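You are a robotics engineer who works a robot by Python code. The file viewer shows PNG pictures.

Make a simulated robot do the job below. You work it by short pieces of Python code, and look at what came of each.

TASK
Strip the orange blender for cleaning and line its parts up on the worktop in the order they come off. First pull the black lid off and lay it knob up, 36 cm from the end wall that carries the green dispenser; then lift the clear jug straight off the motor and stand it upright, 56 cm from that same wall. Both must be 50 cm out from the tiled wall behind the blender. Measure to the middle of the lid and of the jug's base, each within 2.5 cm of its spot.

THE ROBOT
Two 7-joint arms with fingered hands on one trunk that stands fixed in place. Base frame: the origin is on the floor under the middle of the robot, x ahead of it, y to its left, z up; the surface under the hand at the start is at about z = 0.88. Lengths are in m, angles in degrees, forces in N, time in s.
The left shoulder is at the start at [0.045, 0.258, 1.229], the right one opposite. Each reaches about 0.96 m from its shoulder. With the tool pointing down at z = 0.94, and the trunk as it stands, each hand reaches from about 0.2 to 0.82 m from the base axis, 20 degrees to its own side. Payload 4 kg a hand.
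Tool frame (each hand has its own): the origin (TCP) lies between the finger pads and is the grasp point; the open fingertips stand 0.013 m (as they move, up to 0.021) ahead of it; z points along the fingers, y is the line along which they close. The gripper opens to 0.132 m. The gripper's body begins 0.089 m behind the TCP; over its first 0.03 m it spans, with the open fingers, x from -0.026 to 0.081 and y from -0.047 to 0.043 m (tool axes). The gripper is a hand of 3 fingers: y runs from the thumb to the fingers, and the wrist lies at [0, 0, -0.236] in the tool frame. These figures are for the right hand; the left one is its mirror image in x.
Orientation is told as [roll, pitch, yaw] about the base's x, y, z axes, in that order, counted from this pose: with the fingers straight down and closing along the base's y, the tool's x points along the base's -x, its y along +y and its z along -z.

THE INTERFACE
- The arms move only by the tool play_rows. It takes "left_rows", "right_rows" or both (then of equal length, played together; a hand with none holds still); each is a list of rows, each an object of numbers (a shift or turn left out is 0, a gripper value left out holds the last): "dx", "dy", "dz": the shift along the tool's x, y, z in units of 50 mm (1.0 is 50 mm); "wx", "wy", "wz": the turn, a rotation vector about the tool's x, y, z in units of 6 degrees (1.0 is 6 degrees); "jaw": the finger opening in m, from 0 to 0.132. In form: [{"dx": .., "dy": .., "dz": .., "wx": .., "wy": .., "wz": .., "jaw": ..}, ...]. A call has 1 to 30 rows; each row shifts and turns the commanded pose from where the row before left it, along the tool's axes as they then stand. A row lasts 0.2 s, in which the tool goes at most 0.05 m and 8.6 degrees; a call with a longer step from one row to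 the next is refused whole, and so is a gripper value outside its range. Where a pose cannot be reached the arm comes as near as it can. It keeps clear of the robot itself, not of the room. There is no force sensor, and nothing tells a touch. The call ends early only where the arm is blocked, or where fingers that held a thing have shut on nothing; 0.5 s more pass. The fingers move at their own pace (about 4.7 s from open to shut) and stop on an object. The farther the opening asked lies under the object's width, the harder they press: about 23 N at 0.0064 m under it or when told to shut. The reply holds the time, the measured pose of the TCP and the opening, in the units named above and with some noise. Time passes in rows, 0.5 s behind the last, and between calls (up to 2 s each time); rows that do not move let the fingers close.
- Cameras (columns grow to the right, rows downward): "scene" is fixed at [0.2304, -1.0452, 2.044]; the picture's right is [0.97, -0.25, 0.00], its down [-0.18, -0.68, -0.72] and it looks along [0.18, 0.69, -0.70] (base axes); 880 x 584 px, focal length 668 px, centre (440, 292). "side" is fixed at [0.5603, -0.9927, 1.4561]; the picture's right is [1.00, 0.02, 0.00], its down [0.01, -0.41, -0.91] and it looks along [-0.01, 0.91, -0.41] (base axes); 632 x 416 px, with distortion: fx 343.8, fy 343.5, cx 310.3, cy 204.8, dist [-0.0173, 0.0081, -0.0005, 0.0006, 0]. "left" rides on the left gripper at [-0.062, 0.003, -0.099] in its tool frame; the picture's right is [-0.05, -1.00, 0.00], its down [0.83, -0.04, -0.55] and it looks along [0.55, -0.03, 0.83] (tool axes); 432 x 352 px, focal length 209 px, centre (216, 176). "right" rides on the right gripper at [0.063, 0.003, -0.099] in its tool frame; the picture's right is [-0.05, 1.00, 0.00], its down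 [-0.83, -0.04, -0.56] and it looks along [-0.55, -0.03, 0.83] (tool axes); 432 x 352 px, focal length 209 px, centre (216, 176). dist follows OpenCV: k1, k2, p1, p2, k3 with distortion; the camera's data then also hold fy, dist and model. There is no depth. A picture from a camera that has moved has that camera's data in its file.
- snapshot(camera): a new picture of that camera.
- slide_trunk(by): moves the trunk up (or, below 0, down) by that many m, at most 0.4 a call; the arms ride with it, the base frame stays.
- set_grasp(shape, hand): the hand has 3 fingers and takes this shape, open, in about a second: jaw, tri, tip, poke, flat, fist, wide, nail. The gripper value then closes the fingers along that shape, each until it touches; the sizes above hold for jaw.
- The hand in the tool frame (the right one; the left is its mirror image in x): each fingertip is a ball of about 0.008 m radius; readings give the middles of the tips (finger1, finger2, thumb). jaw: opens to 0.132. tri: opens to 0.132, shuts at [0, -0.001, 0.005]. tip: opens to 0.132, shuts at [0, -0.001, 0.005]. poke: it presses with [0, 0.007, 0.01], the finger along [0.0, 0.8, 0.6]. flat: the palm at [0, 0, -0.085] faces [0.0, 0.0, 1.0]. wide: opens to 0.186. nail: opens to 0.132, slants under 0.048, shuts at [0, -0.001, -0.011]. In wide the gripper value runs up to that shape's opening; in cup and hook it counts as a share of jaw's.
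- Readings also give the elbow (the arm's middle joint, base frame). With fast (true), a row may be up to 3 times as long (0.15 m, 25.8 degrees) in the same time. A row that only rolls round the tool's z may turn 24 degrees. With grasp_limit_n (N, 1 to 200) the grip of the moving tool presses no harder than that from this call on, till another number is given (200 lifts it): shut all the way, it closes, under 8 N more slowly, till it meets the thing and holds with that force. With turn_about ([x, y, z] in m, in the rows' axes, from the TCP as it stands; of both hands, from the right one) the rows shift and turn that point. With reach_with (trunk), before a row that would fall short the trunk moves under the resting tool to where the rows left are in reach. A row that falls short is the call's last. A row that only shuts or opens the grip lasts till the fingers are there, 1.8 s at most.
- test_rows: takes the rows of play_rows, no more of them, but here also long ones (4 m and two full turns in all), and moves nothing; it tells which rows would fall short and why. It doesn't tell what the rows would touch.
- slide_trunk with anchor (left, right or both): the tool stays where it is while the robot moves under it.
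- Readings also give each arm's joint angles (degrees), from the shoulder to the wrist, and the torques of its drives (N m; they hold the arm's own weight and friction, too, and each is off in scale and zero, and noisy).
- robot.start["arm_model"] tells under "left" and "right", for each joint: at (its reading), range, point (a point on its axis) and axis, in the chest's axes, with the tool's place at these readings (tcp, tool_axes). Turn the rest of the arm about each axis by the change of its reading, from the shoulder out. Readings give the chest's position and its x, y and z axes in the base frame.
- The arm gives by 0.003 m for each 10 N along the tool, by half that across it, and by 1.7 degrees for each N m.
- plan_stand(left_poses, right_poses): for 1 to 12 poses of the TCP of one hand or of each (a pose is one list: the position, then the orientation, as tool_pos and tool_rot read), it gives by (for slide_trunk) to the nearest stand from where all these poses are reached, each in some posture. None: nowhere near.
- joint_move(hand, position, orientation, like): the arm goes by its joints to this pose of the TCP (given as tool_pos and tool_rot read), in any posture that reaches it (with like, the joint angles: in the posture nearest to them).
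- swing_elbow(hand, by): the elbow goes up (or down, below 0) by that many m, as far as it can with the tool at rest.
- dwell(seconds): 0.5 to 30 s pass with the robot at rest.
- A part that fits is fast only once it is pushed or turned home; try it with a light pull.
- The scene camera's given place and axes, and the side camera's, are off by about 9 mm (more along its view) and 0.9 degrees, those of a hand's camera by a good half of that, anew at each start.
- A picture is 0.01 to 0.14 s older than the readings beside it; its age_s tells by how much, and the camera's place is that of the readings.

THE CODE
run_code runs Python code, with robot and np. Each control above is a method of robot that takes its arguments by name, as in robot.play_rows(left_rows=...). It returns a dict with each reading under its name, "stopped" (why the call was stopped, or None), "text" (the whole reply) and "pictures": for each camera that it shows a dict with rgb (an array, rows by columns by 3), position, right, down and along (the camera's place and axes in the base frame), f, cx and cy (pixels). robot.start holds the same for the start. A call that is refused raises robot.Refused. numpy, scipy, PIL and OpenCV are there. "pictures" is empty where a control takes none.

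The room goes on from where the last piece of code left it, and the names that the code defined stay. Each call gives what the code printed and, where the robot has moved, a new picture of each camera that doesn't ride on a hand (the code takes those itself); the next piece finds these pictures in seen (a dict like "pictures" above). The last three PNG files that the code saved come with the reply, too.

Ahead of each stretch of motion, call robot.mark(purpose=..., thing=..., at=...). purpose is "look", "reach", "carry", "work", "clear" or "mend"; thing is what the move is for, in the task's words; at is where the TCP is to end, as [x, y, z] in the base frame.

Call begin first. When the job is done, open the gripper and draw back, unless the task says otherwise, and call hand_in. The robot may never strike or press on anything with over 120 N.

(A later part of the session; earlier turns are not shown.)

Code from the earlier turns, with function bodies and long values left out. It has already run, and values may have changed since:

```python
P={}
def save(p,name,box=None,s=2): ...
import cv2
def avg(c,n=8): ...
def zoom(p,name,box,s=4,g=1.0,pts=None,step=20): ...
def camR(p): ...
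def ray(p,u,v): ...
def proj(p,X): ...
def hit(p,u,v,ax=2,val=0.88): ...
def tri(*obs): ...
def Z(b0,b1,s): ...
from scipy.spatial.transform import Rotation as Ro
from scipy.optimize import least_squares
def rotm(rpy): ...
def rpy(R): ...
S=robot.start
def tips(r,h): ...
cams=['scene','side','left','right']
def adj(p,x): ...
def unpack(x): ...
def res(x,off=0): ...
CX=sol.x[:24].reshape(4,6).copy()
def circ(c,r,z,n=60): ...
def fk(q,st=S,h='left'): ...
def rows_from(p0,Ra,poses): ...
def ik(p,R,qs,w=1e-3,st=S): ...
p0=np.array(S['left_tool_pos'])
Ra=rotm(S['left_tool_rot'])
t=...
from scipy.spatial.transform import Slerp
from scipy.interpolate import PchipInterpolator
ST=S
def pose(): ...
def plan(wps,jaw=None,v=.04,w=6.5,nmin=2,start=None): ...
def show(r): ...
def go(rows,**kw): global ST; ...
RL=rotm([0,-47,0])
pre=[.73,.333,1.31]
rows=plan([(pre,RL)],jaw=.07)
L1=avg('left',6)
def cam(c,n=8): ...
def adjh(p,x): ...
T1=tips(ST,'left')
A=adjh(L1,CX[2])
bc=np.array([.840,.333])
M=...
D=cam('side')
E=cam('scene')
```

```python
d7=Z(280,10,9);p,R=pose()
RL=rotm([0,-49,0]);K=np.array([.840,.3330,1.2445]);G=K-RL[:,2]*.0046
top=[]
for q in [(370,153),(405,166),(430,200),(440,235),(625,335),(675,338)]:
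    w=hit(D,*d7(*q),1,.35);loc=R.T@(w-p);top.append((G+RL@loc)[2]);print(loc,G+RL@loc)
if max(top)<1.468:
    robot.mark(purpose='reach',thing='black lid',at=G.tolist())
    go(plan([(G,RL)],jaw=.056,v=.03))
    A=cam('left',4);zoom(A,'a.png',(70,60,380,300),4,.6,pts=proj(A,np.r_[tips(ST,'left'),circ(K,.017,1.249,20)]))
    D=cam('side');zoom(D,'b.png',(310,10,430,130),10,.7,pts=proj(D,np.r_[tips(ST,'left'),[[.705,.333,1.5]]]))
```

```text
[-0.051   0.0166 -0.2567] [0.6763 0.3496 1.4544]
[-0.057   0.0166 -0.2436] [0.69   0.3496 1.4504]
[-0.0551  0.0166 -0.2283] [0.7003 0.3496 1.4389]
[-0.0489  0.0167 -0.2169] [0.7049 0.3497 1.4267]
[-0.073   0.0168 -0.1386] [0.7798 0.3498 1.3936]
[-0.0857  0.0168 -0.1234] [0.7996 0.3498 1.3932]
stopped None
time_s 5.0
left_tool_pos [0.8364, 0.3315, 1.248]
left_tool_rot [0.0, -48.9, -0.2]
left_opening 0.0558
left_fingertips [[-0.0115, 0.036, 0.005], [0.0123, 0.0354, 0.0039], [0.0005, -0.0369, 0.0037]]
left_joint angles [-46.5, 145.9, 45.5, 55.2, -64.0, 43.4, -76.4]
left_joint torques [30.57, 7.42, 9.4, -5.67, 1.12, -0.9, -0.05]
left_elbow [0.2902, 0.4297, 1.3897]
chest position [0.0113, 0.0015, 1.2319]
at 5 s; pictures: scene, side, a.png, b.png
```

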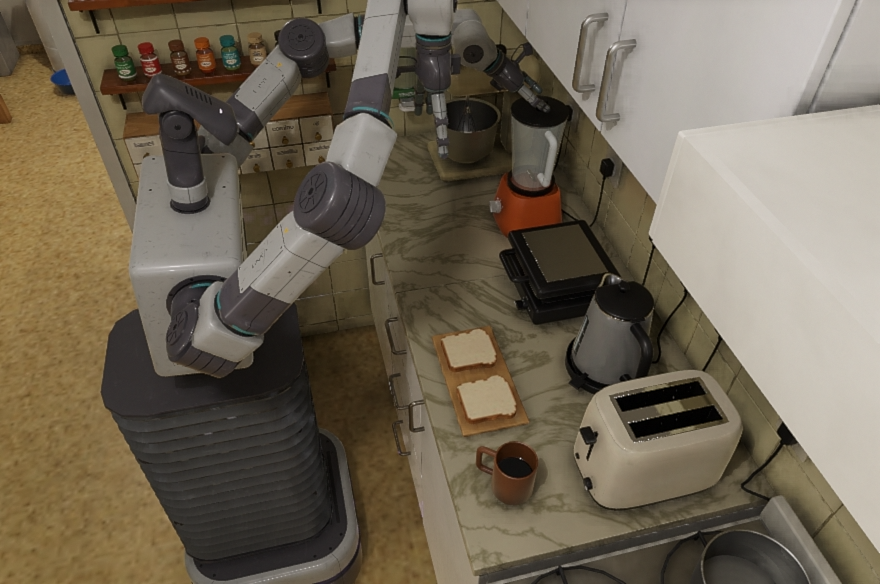

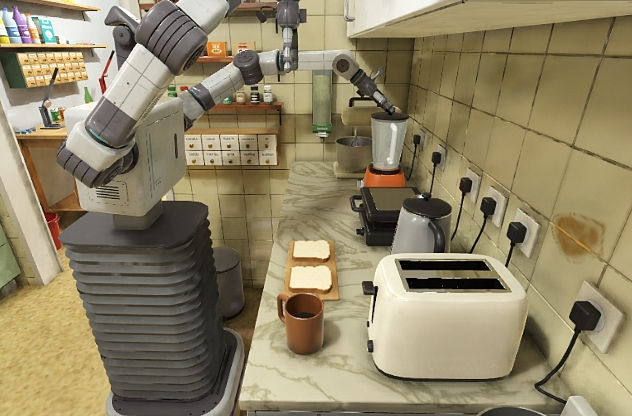

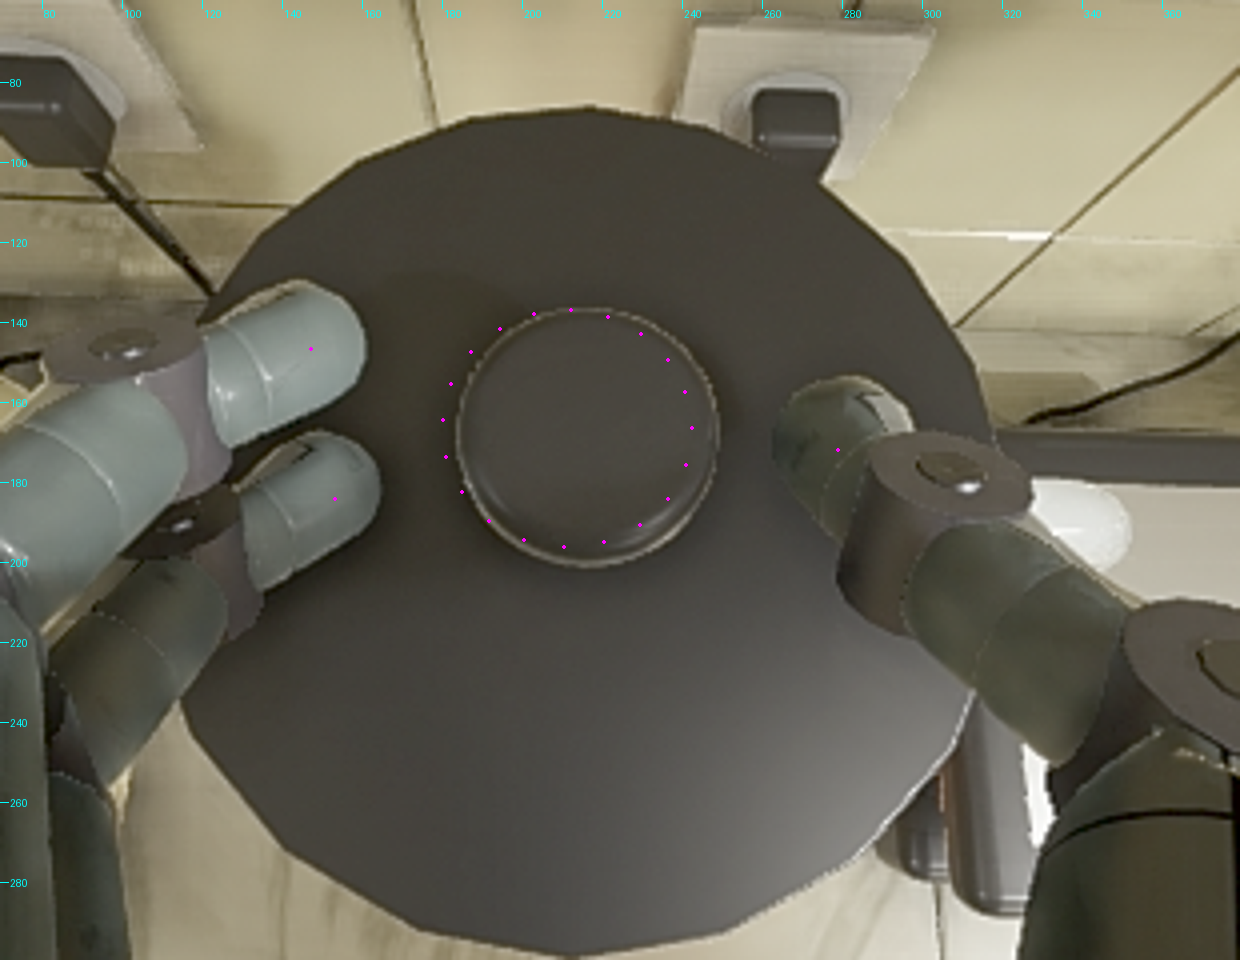

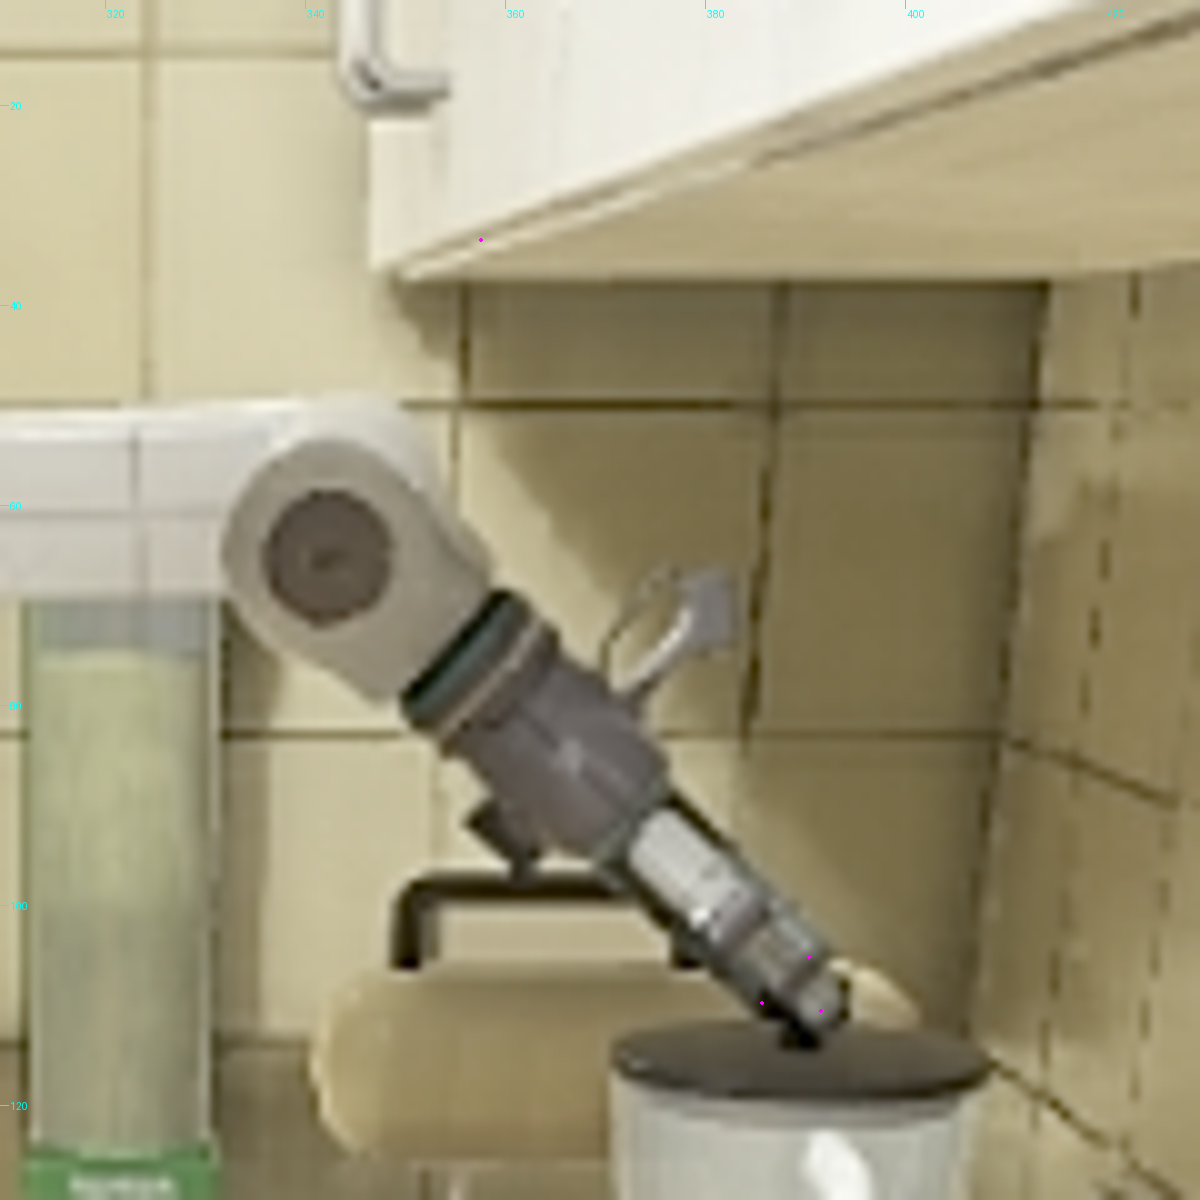

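```python
p,R=pose();G=p+[-.0005,-.0028,-.0005]
robot.mark(purpose='reach',thing='black lid',at=G.tolist())
go(rows_from(p,R,[(G,R,0.0)])+[{'jaw':0.0}]+[{}]*4)
A=cam('left',4);zoom(A,'a.png',(70,60,380,320),4,.6,pts=proj(A,np.r_[tips(ST,'left')]))
D=cam('side');zoom(D,'b.png',(340,70,430,190),10,.7)
STg=ST;Ag=A
```

```text
stopped None
time_s 7.5
left_tool_pos [0.8355, 0.3287, 1.2503]
left_tool_rot [-0.2, -49.0, 0.0]
left_opening 0.0255
left_fingertips [[-0.0121, 0.0207, 0.0046], [0.012, 0.0178, 0.0048], [-0.0001, -0.0212, 0.0037]]
left_joint angles [-46.0, 145.9, 45.3, 55.8, -64.1, 43.4, -75.7]
left_joint torques [31.84, 6.46, 8.94, -5.47, 0.81, -0.76, -0.04]
left_elbow [0.2883, 0.4294, 1.3896]
chest position [0.0115, 0.0013, 1.2319]
at 8 s; pictures: scene, side, a.png, b.png
```

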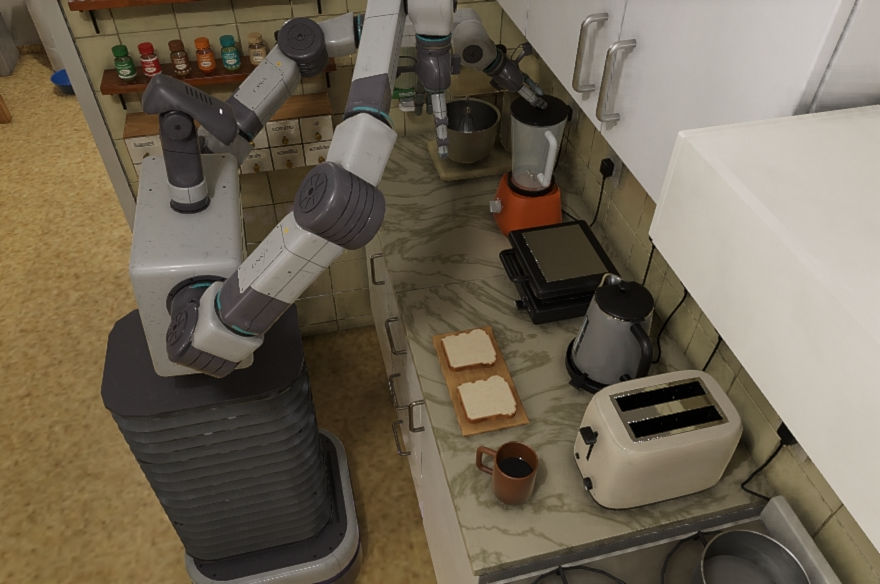

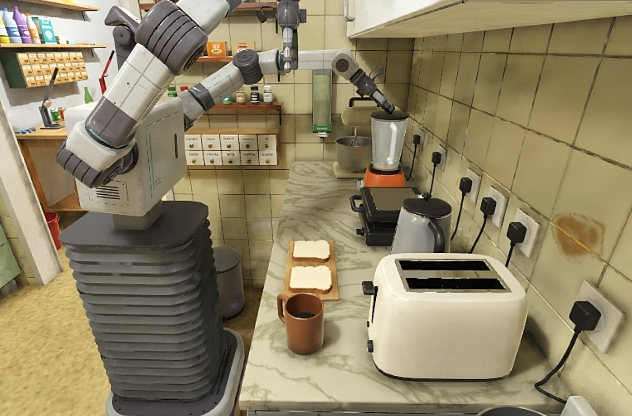

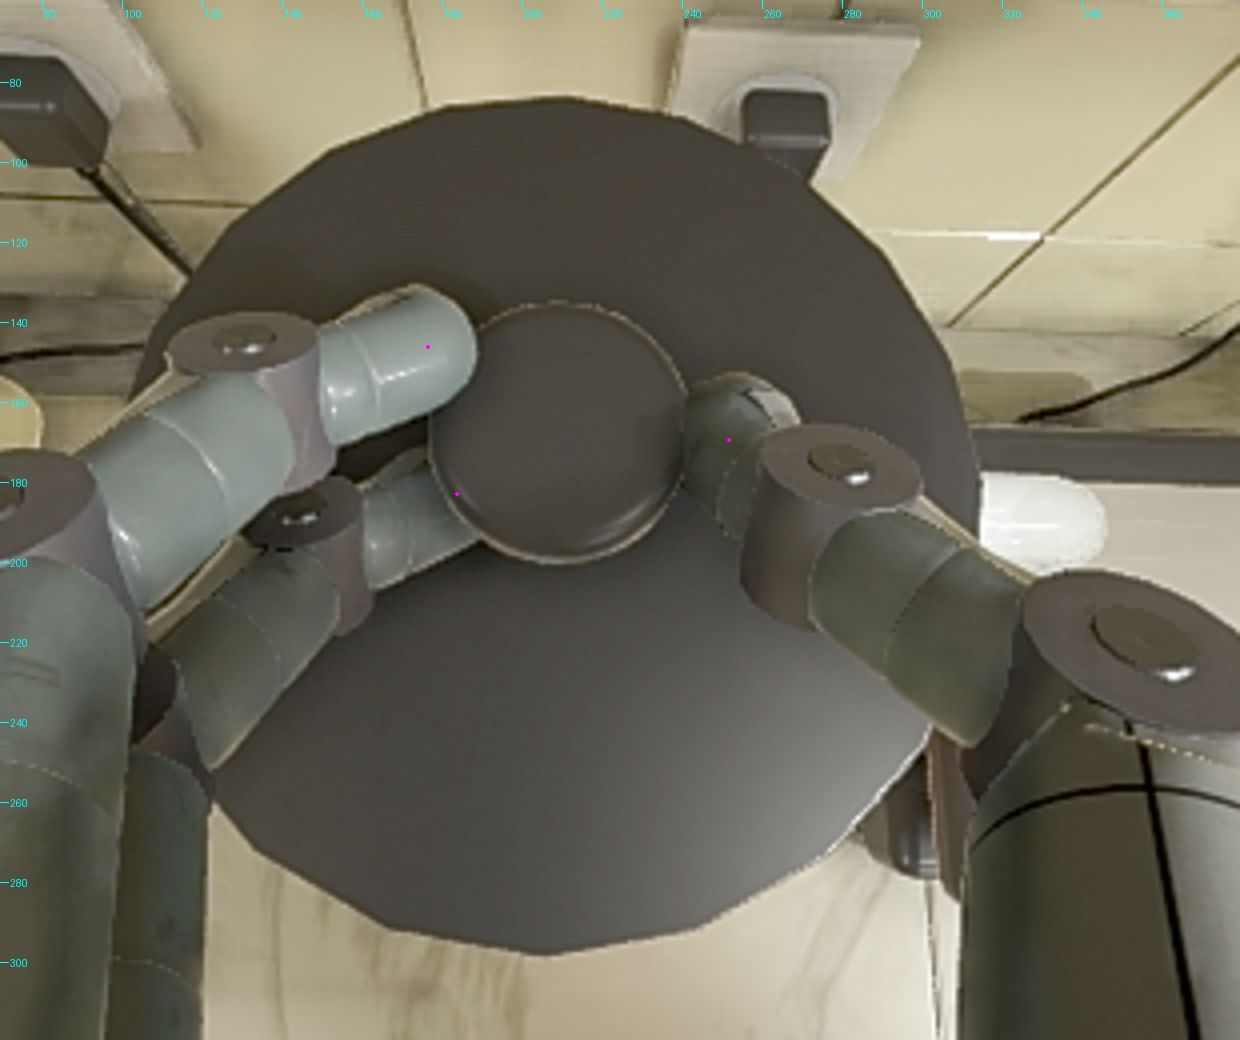

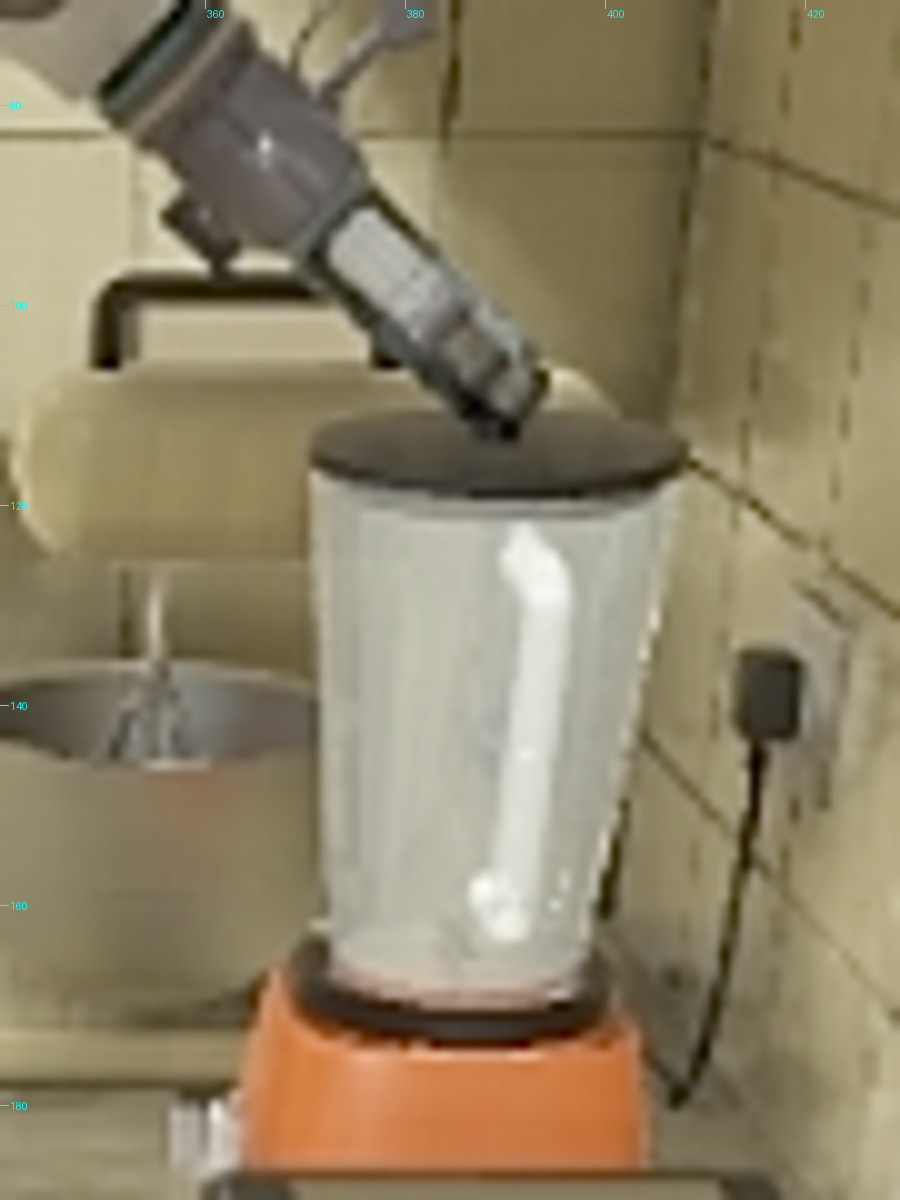

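```python
p,R=pose();G=p+[0,0,.012]
robot.mark(purpose='work',thing='black lid',at=G.tolist())
go(rows_from(p,R,[(p+[0,0,z],R) for z in (.002,.005,.009,.012)]))
A=cam('left',4);zoom(A,'a.png',(70,60,380,320),4,.6)
D=cam('side');zoom(D,'b.png',(340,70,430,190),10,.7)
```

```text
stopped None
time_s 9.4
left_tool_pos [0.8346, 0.3281, 1.2623]
left_tool_rot [0.1, -48.9, -0.1]
left_opening 0.0253
left_fingertips [[-0.0121, 0.0207, 0.0046], [0.012, 0.0178, 0.0048], [0.0002, -0.0219, 0.0039]]
left_joint angles [-45.4, 146.5, 45.5, 54.7, -63.4, 44.7, -76.5]
left_joint torques [31.0, 7.51, 9.44, -5.16, 1.0, -1.04, 0.03]
left_elbow [0.2924, 0.4288, 1.3937]
chest position [0.0113, 0.0015, 1.2319]
at 9 s; pictures: scene, side, a.png, b.png
```

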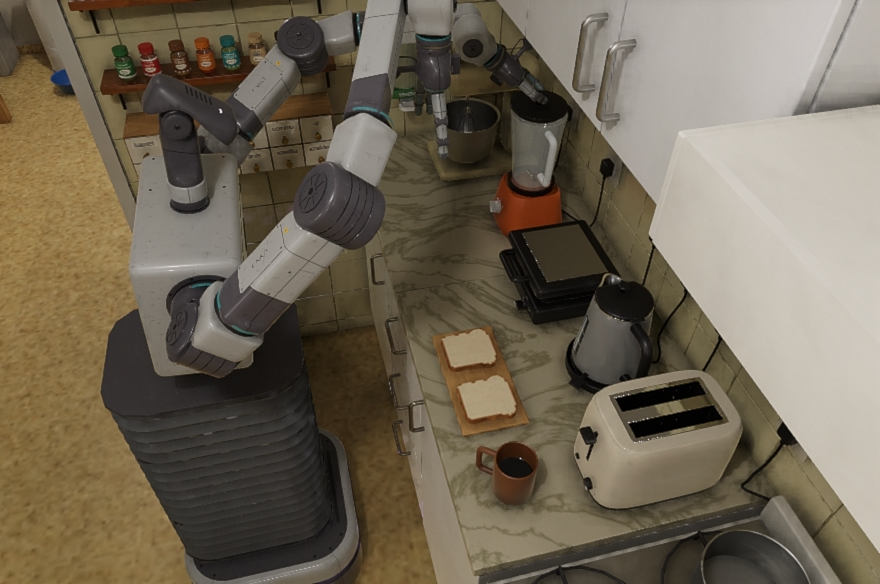

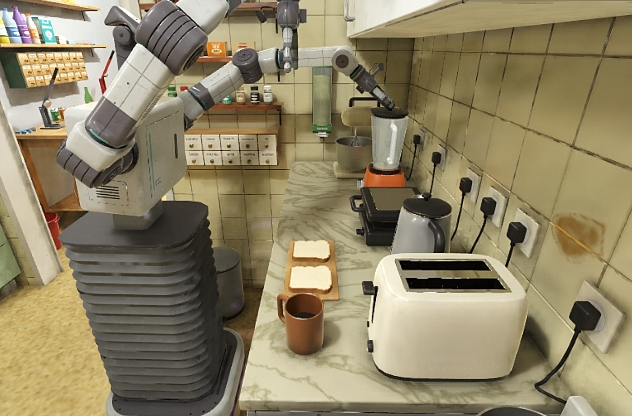

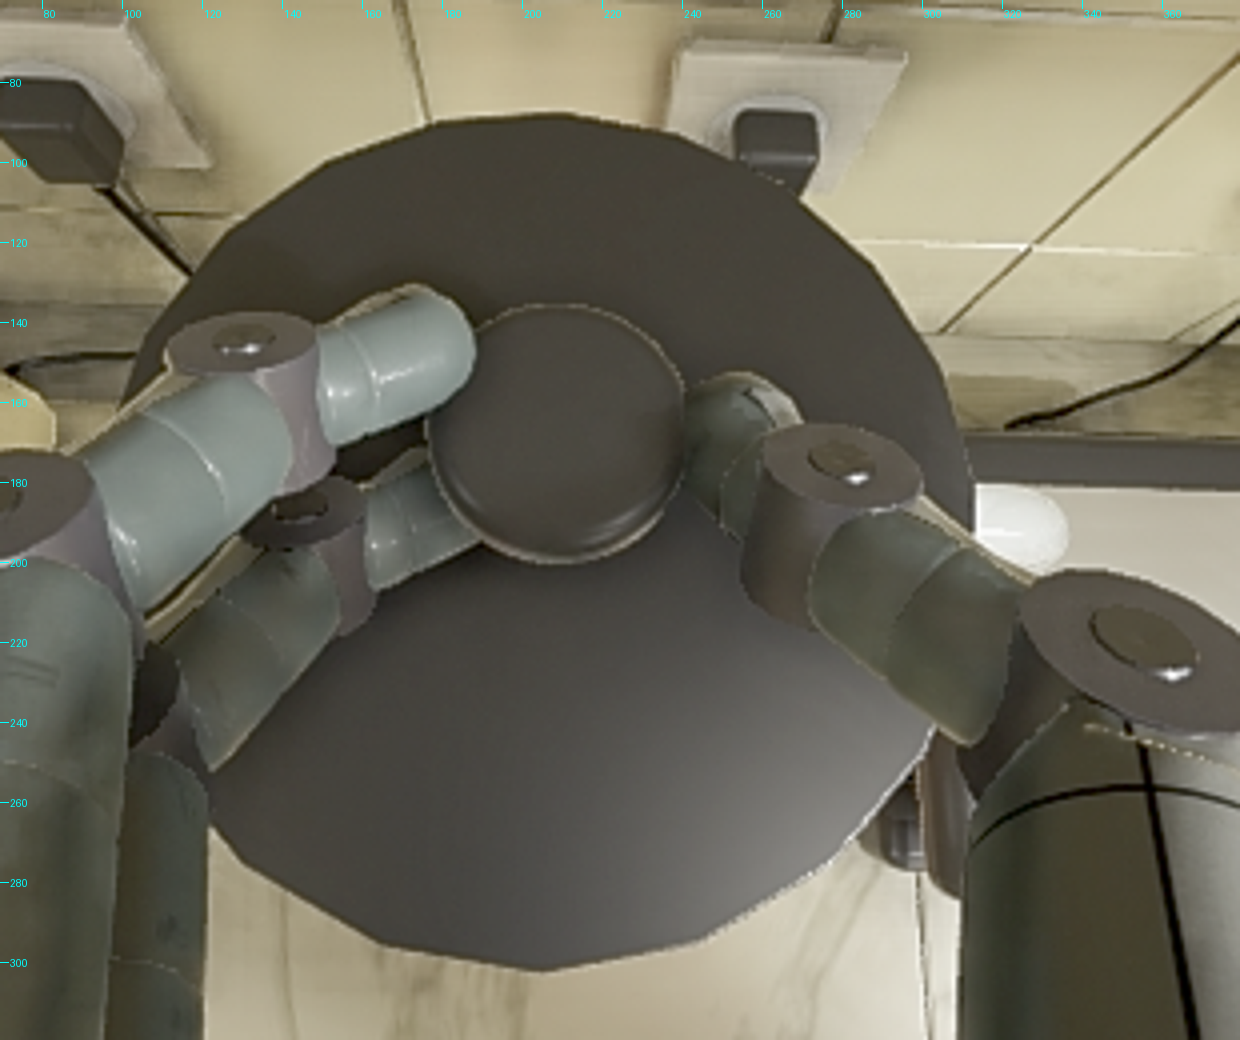

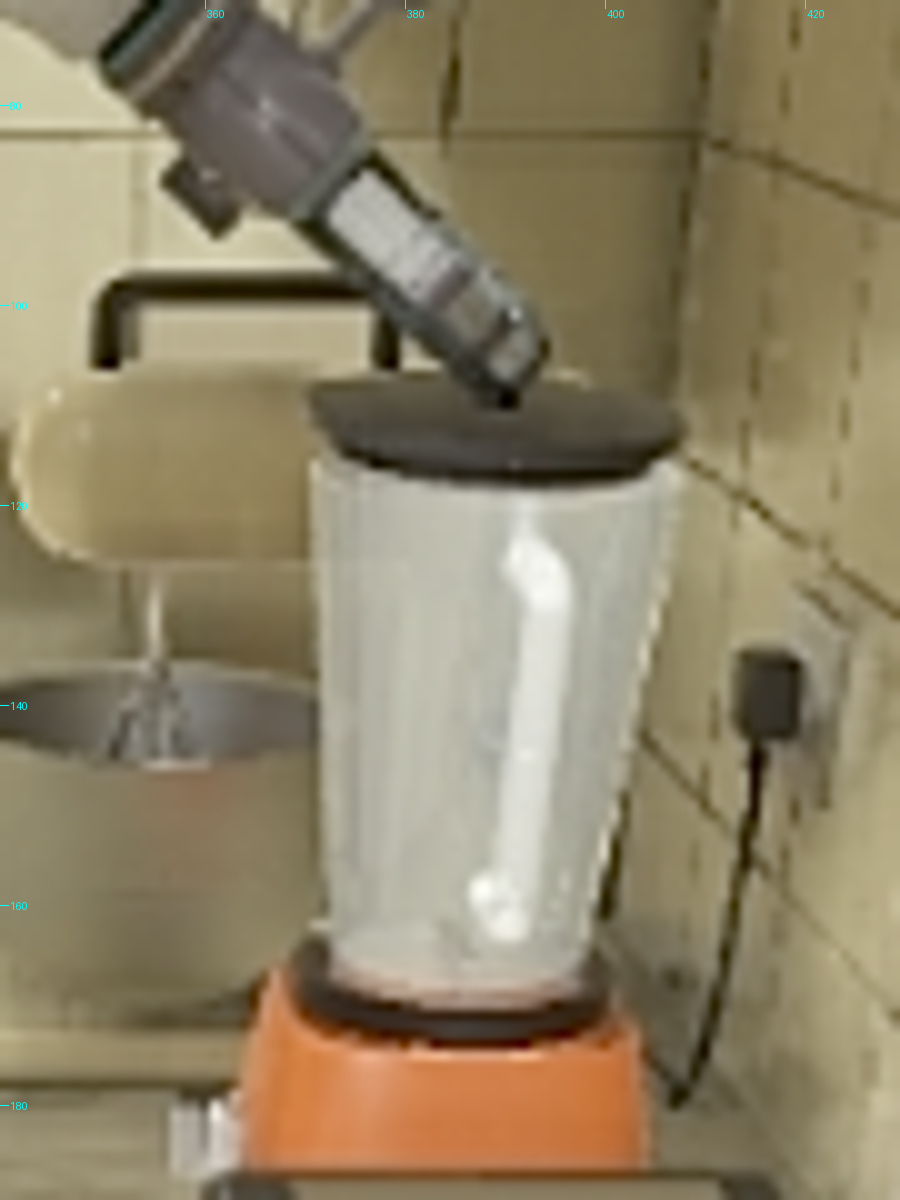

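```python
p,R=pose();RL2=rotm([0,-53,0])
end=[.530,.484,.948]
w1=np.array([.832,.329,1.281])
rows=rows_from(p,R,[(p+[0,0,.007],rotm([0,-51,0])),(w1,RL2)])+plan([([.70,.365,1.287],RL2),([.575,.45,1.17],RL2),([.532,.482,1.02],RL2),(end,RL2)],v=.035,start=(w1,RL2))
t=robot.test_rows(left_rows=rows);print(len(rows),t['text'])
if 'every row' in t['text']:
    robot.mark(purpose='carry',thing='black lid',at=[.530,.484,.922])
    go(rows)
    A=cam('left',6);zoom(A,'a.png',(0,0,432,352),3,.6)
    D=cam('side');zoom(D,'b.png',(260,140,350,220),12,.7,step=10)
```

```text
20 every row is in reach
left fingertips at the last pose, as now bent (base frame): [[0.543, 0.506, 0.953], [0.528, 0.503, 0.934], [0.535, 0.463, 0.944]]
stopped None
time_s 14.5
left_tool_pos [0.5314, 0.4844, 0.9459]
left_tool_rot [-0.3, -53.1, 0.0]
left_opening 0.0251
left_fingertips [[-0.0121, 0.0207, 0.0046], [0.012, 0.0178, 0.0048], [0.0002, -0.0219, 0.0039]]
left_joint angles [-20.8, 48.3, 31.9, 115.3, -124.2, 49.7, -90.1]
left_joint torques [7.74, 16.55, 10.58, 2.81, 1.15, -1.05, -0.01]
left_elbow [-0.0269, 0.5243, 1.0276]
chest position [0.0092, 0.0023, 1.2311]
at 15 s; pictures: scene, side, a.png, b.png
```

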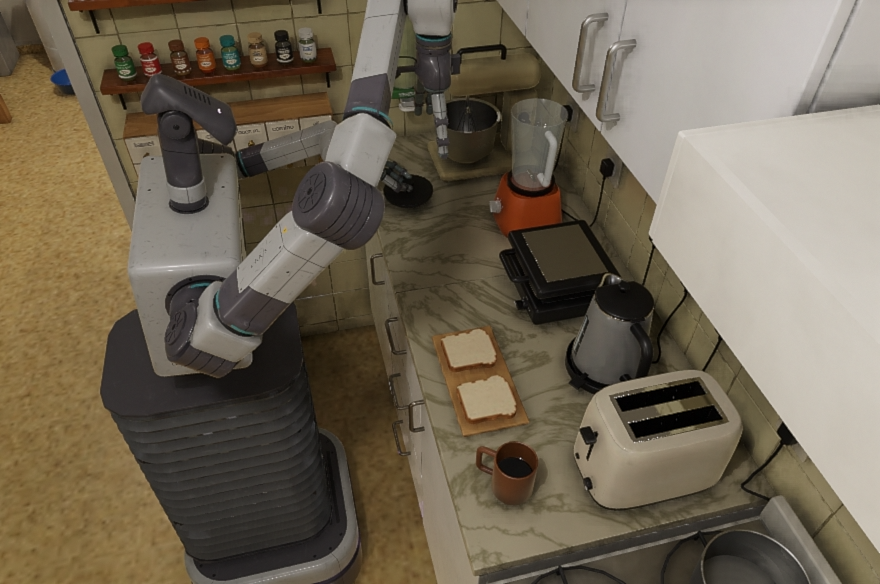

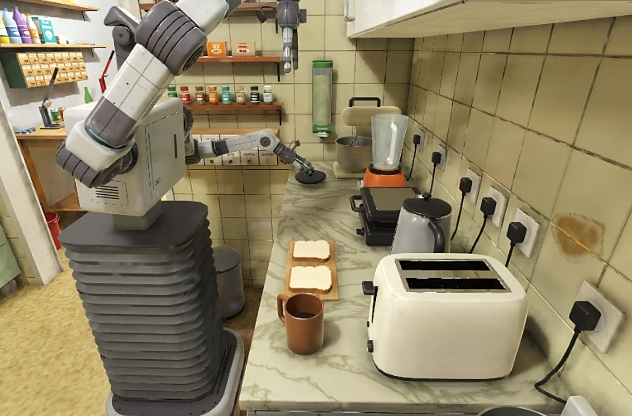

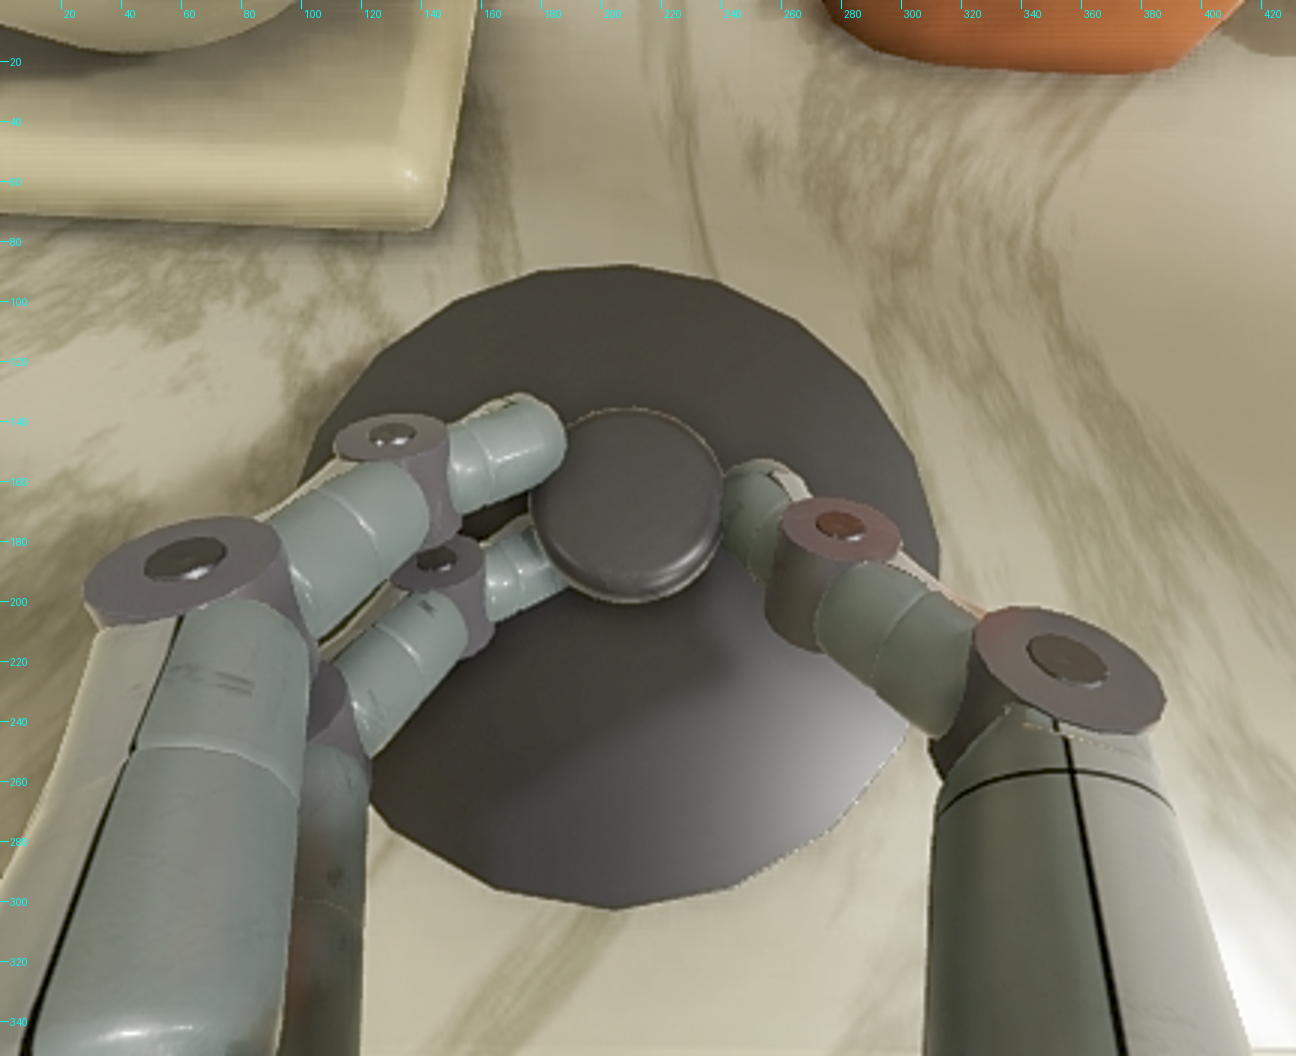

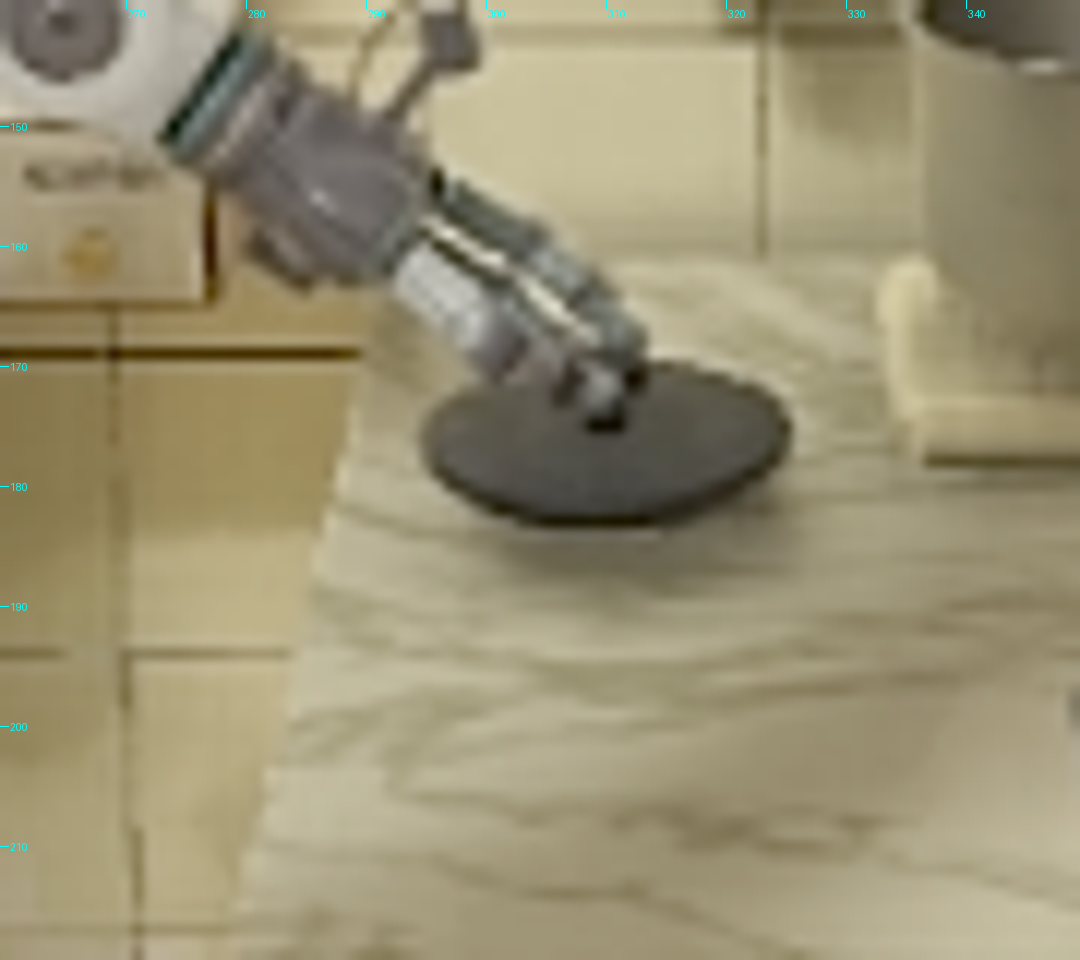

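```python
A1=adjh(L1,CX[2]);A2=A
def ortho(p,z,xr,yr,d=.001):
    xs=np.arange(*xr,d);ys=np.arange(*yr,d);Xg,Yg=np.meshgrid(xs,ys,indexing='ij')
    uv=proj(p,np.c_[Xg.ravel(),Yg.ravel(),np.full(Xg.size,z)]).astype(np.float32)
    return cv2.remap(p['rgb'],uv[:,0].reshape(Xg.shape),uv[:,1].reshape(Xg.shape),cv2.INTER_LINEAR)
def hp(a):
    g=a.astype(np.float32).mean(2);return cv2.GaussianBlur(g,(0,0),1.5)-cv2.GaussianBlur(g,(0,0),8)
for z in np.arange(.872,.889,.002):
    a=hp(ortho(A2,z,(.59,.70),(.29,.40)));b=hp(ortho(A1,z,(.575,.715),(.275,.415)))
    m=cv2.matchTemplate(b,a,cv2.TM_CCOEFF_NORMED);i=np.unravel_index(m.argmax(),m.shape);print(round(z,3),np.array(i)-15,m.max().round(2))
l3=Z(0,0,3)
V=[l3(*q) for q in [(378,355),(455,300),(540,270),(630,264),(720,282),(797,320),(865,380),(914,457),(941,548),(830,832),(732,889),(615,909),(495,889),(392,830)]]
def f(x):
    n=np.array([x[3],x[4],1]);n/=np.linalg.norm(n);r=[]
    for uv in V:
        o,d=ray(A2,*uv);q=o+d*((x[:3]-o)@n)/(d@n);r.append(np.linalg.norm(q-x[:3])-.0715)
    k=x[:3]+n*.023
    return np.r_[r,(proj(A2,k)[0]-l3(626,504))*.0005]
s=least_squares(f,[.535,.487,.92,0,0]);print(s.x[:3],np.degrees(s.x[3:]),s.fun.std())
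```

```text
0.872 [-10  10] 0.82
0.874 [-8  8] 0.9
0.876 [-6  7] 0.93
0.878 [-4  5] 0.95
0.88 [-2  4] 0.96
0.882 [0 2] 0.97
0.884 [2 1] 0.98
0.886 [ 4 -1] 0.97
0.888 [ 6 -2] 0.97
[0.534  0.4884 0.9261] [-2.602  -1.7835] 0.0001282996384607105
at 15 s; pictures: none, as the robot has not moved
```

```python
p,R=pose();RL3=Ro.from_euler('x',-1.2,degrees=True).as_matrix()@rotm([0,-51,0]);G=np.array([.5325,.4838,.9215])
robot.mark(purpose='carry',thing='black lid',at=G.tolist())
go(rows_from(p,R,[(p+(G-p)*s,RL3) for s in (.35,.68,.88,1)]))
A=cam('left',6);zoom(A,'a.png',(0,0,432,352),3,.6)
D=cam('side');zoom(D,'b.png',(260,140,350,220),12,.7,step=10)
```

```text
stopped None
time_s 15.6
left_tool_pos [0.5327, 0.484, 0.9224]
left_tool_rot [-1.7, -51.0, 1.7]
left_opening 0.0251
left_fingertips [[-0.0121, 0.0207, 0.0046], [0.012, 0.0178, 0.0048], [0.0002, -0.0219, 0.0039]]
left_joint angles [-19.9, 48.6, 29.0, 113.0, -124.8, 49.4, -89.5]
left_joint torques [7.21, 15.66, 10.54, 2.67, 1.28, -1.06, -0.05]
left_elbow [-0.0225, 0.5243, 1.0251]
chest position [0.0091, 0.0022, 1.2311]
at 16 s; pictures: scene, side, a.png, b.png
```

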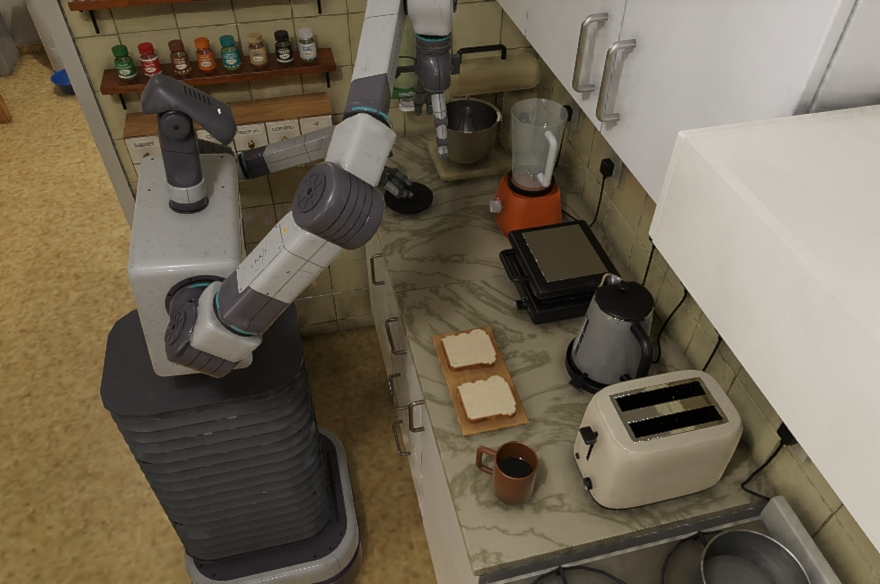

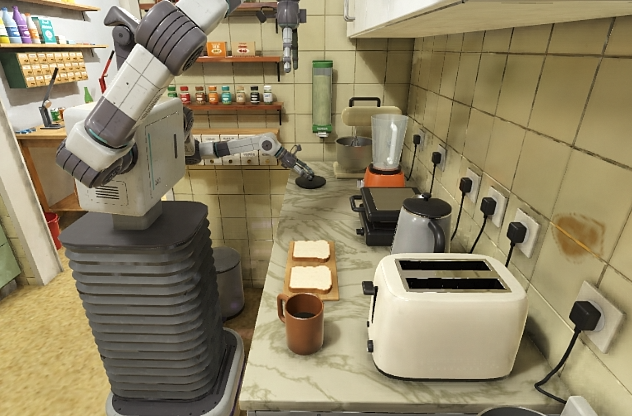

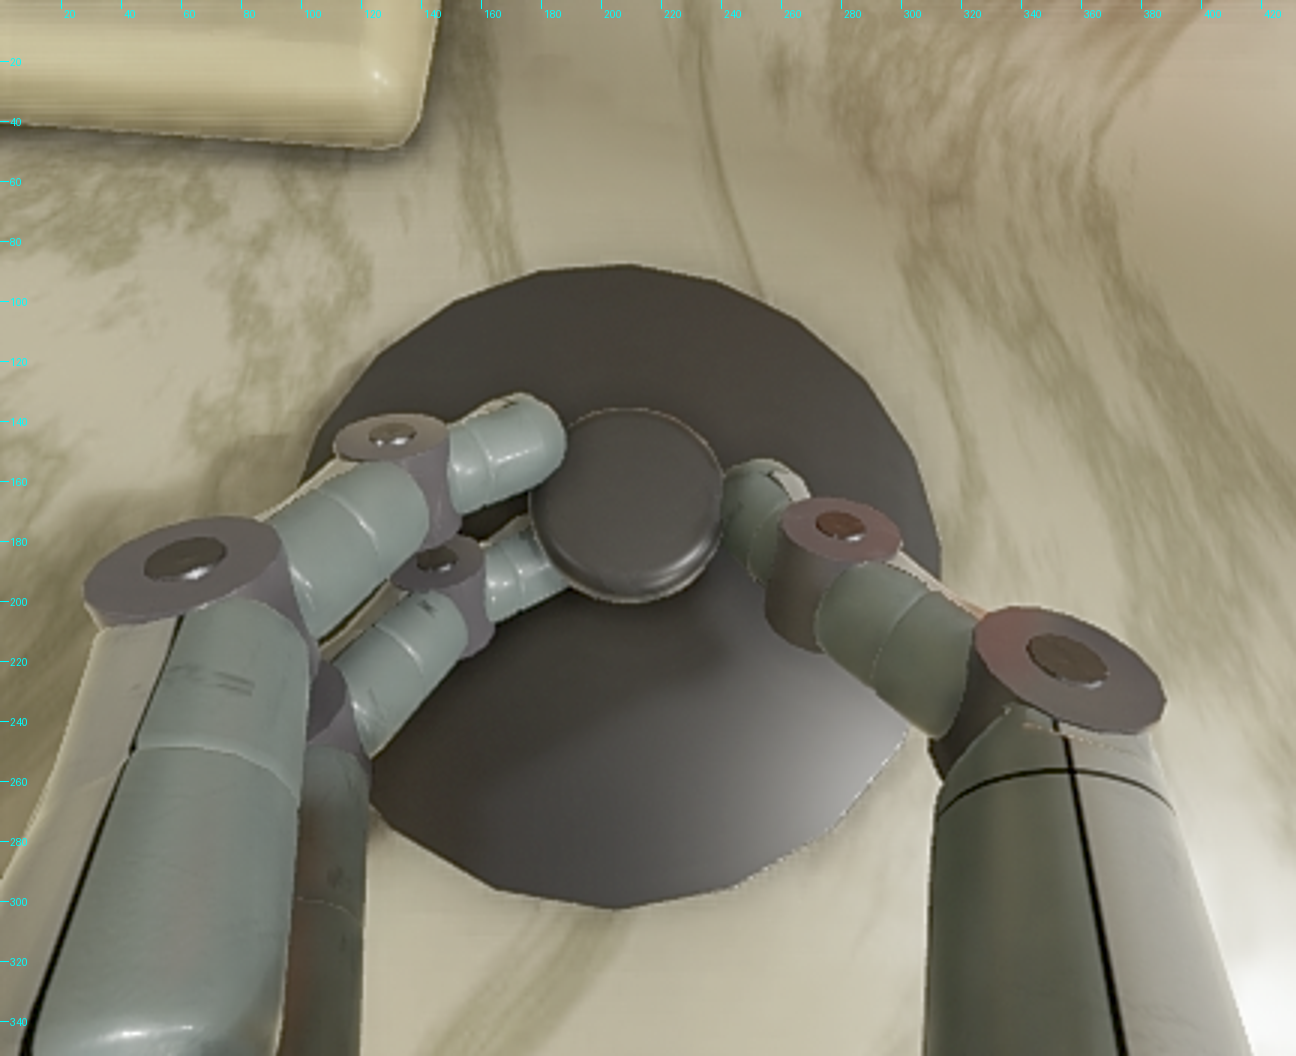

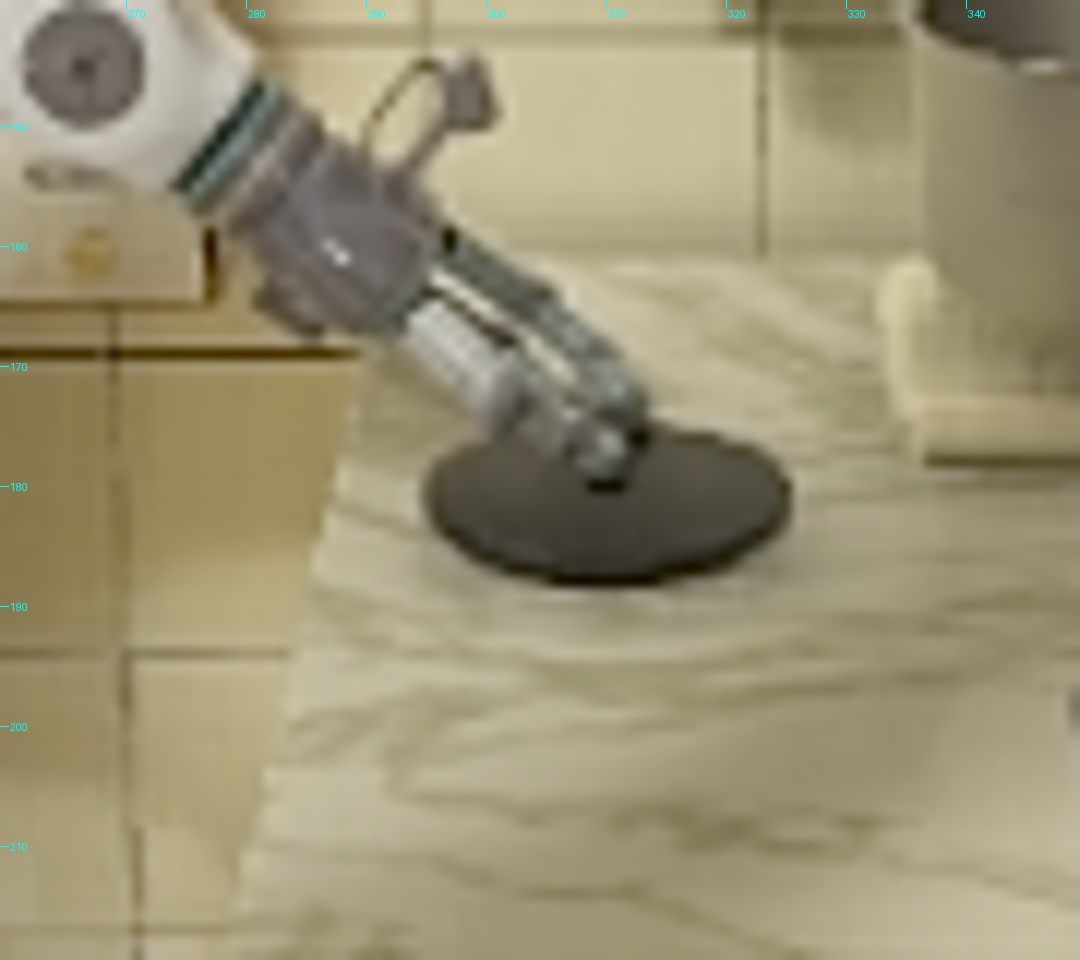

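```python
p,R=pose();J=np.array([.840,.332,1.13])
for gy in (-15,-20):
  for jy in (-20,-30,-40):
    RJ=rotm([0,-84,gy]);RJ2=rotm([0,-84,jy]);E_=np.array([.534,.287,.992])
    path=[(p+[0,0,.05],R),([.62,.42,1.08],rotm([0,-72,-10])),(J-RJ[:,2]*.115,RJ),(J,RJ),(J+[0,0,.06],RJ),([.66,.305,1.18],rotm([0,-84,(gy+jy)/2])),(E_+[0,0,.06],RJ2),(E_,RJ2),(E_-RJ2[:,2]*.11+[0,0,.02],RJ2),(E_-RJ2[:,2]*.16+[0,0,.05],RJ2)]
    print(gy,jy,robot.test_rows(left_rows=rows_from(p,R,path))['text'].split('\n')[0][:250])
```

```text
-15 -20 every row is in reach
-15 -30 every row is in reach
-15 -40 every row is in reach
-20 -20 every row is in reach
-20 -30 every row is in reach
-20 -40 every row is in reach
at 16 s; pictures: scene, side
```

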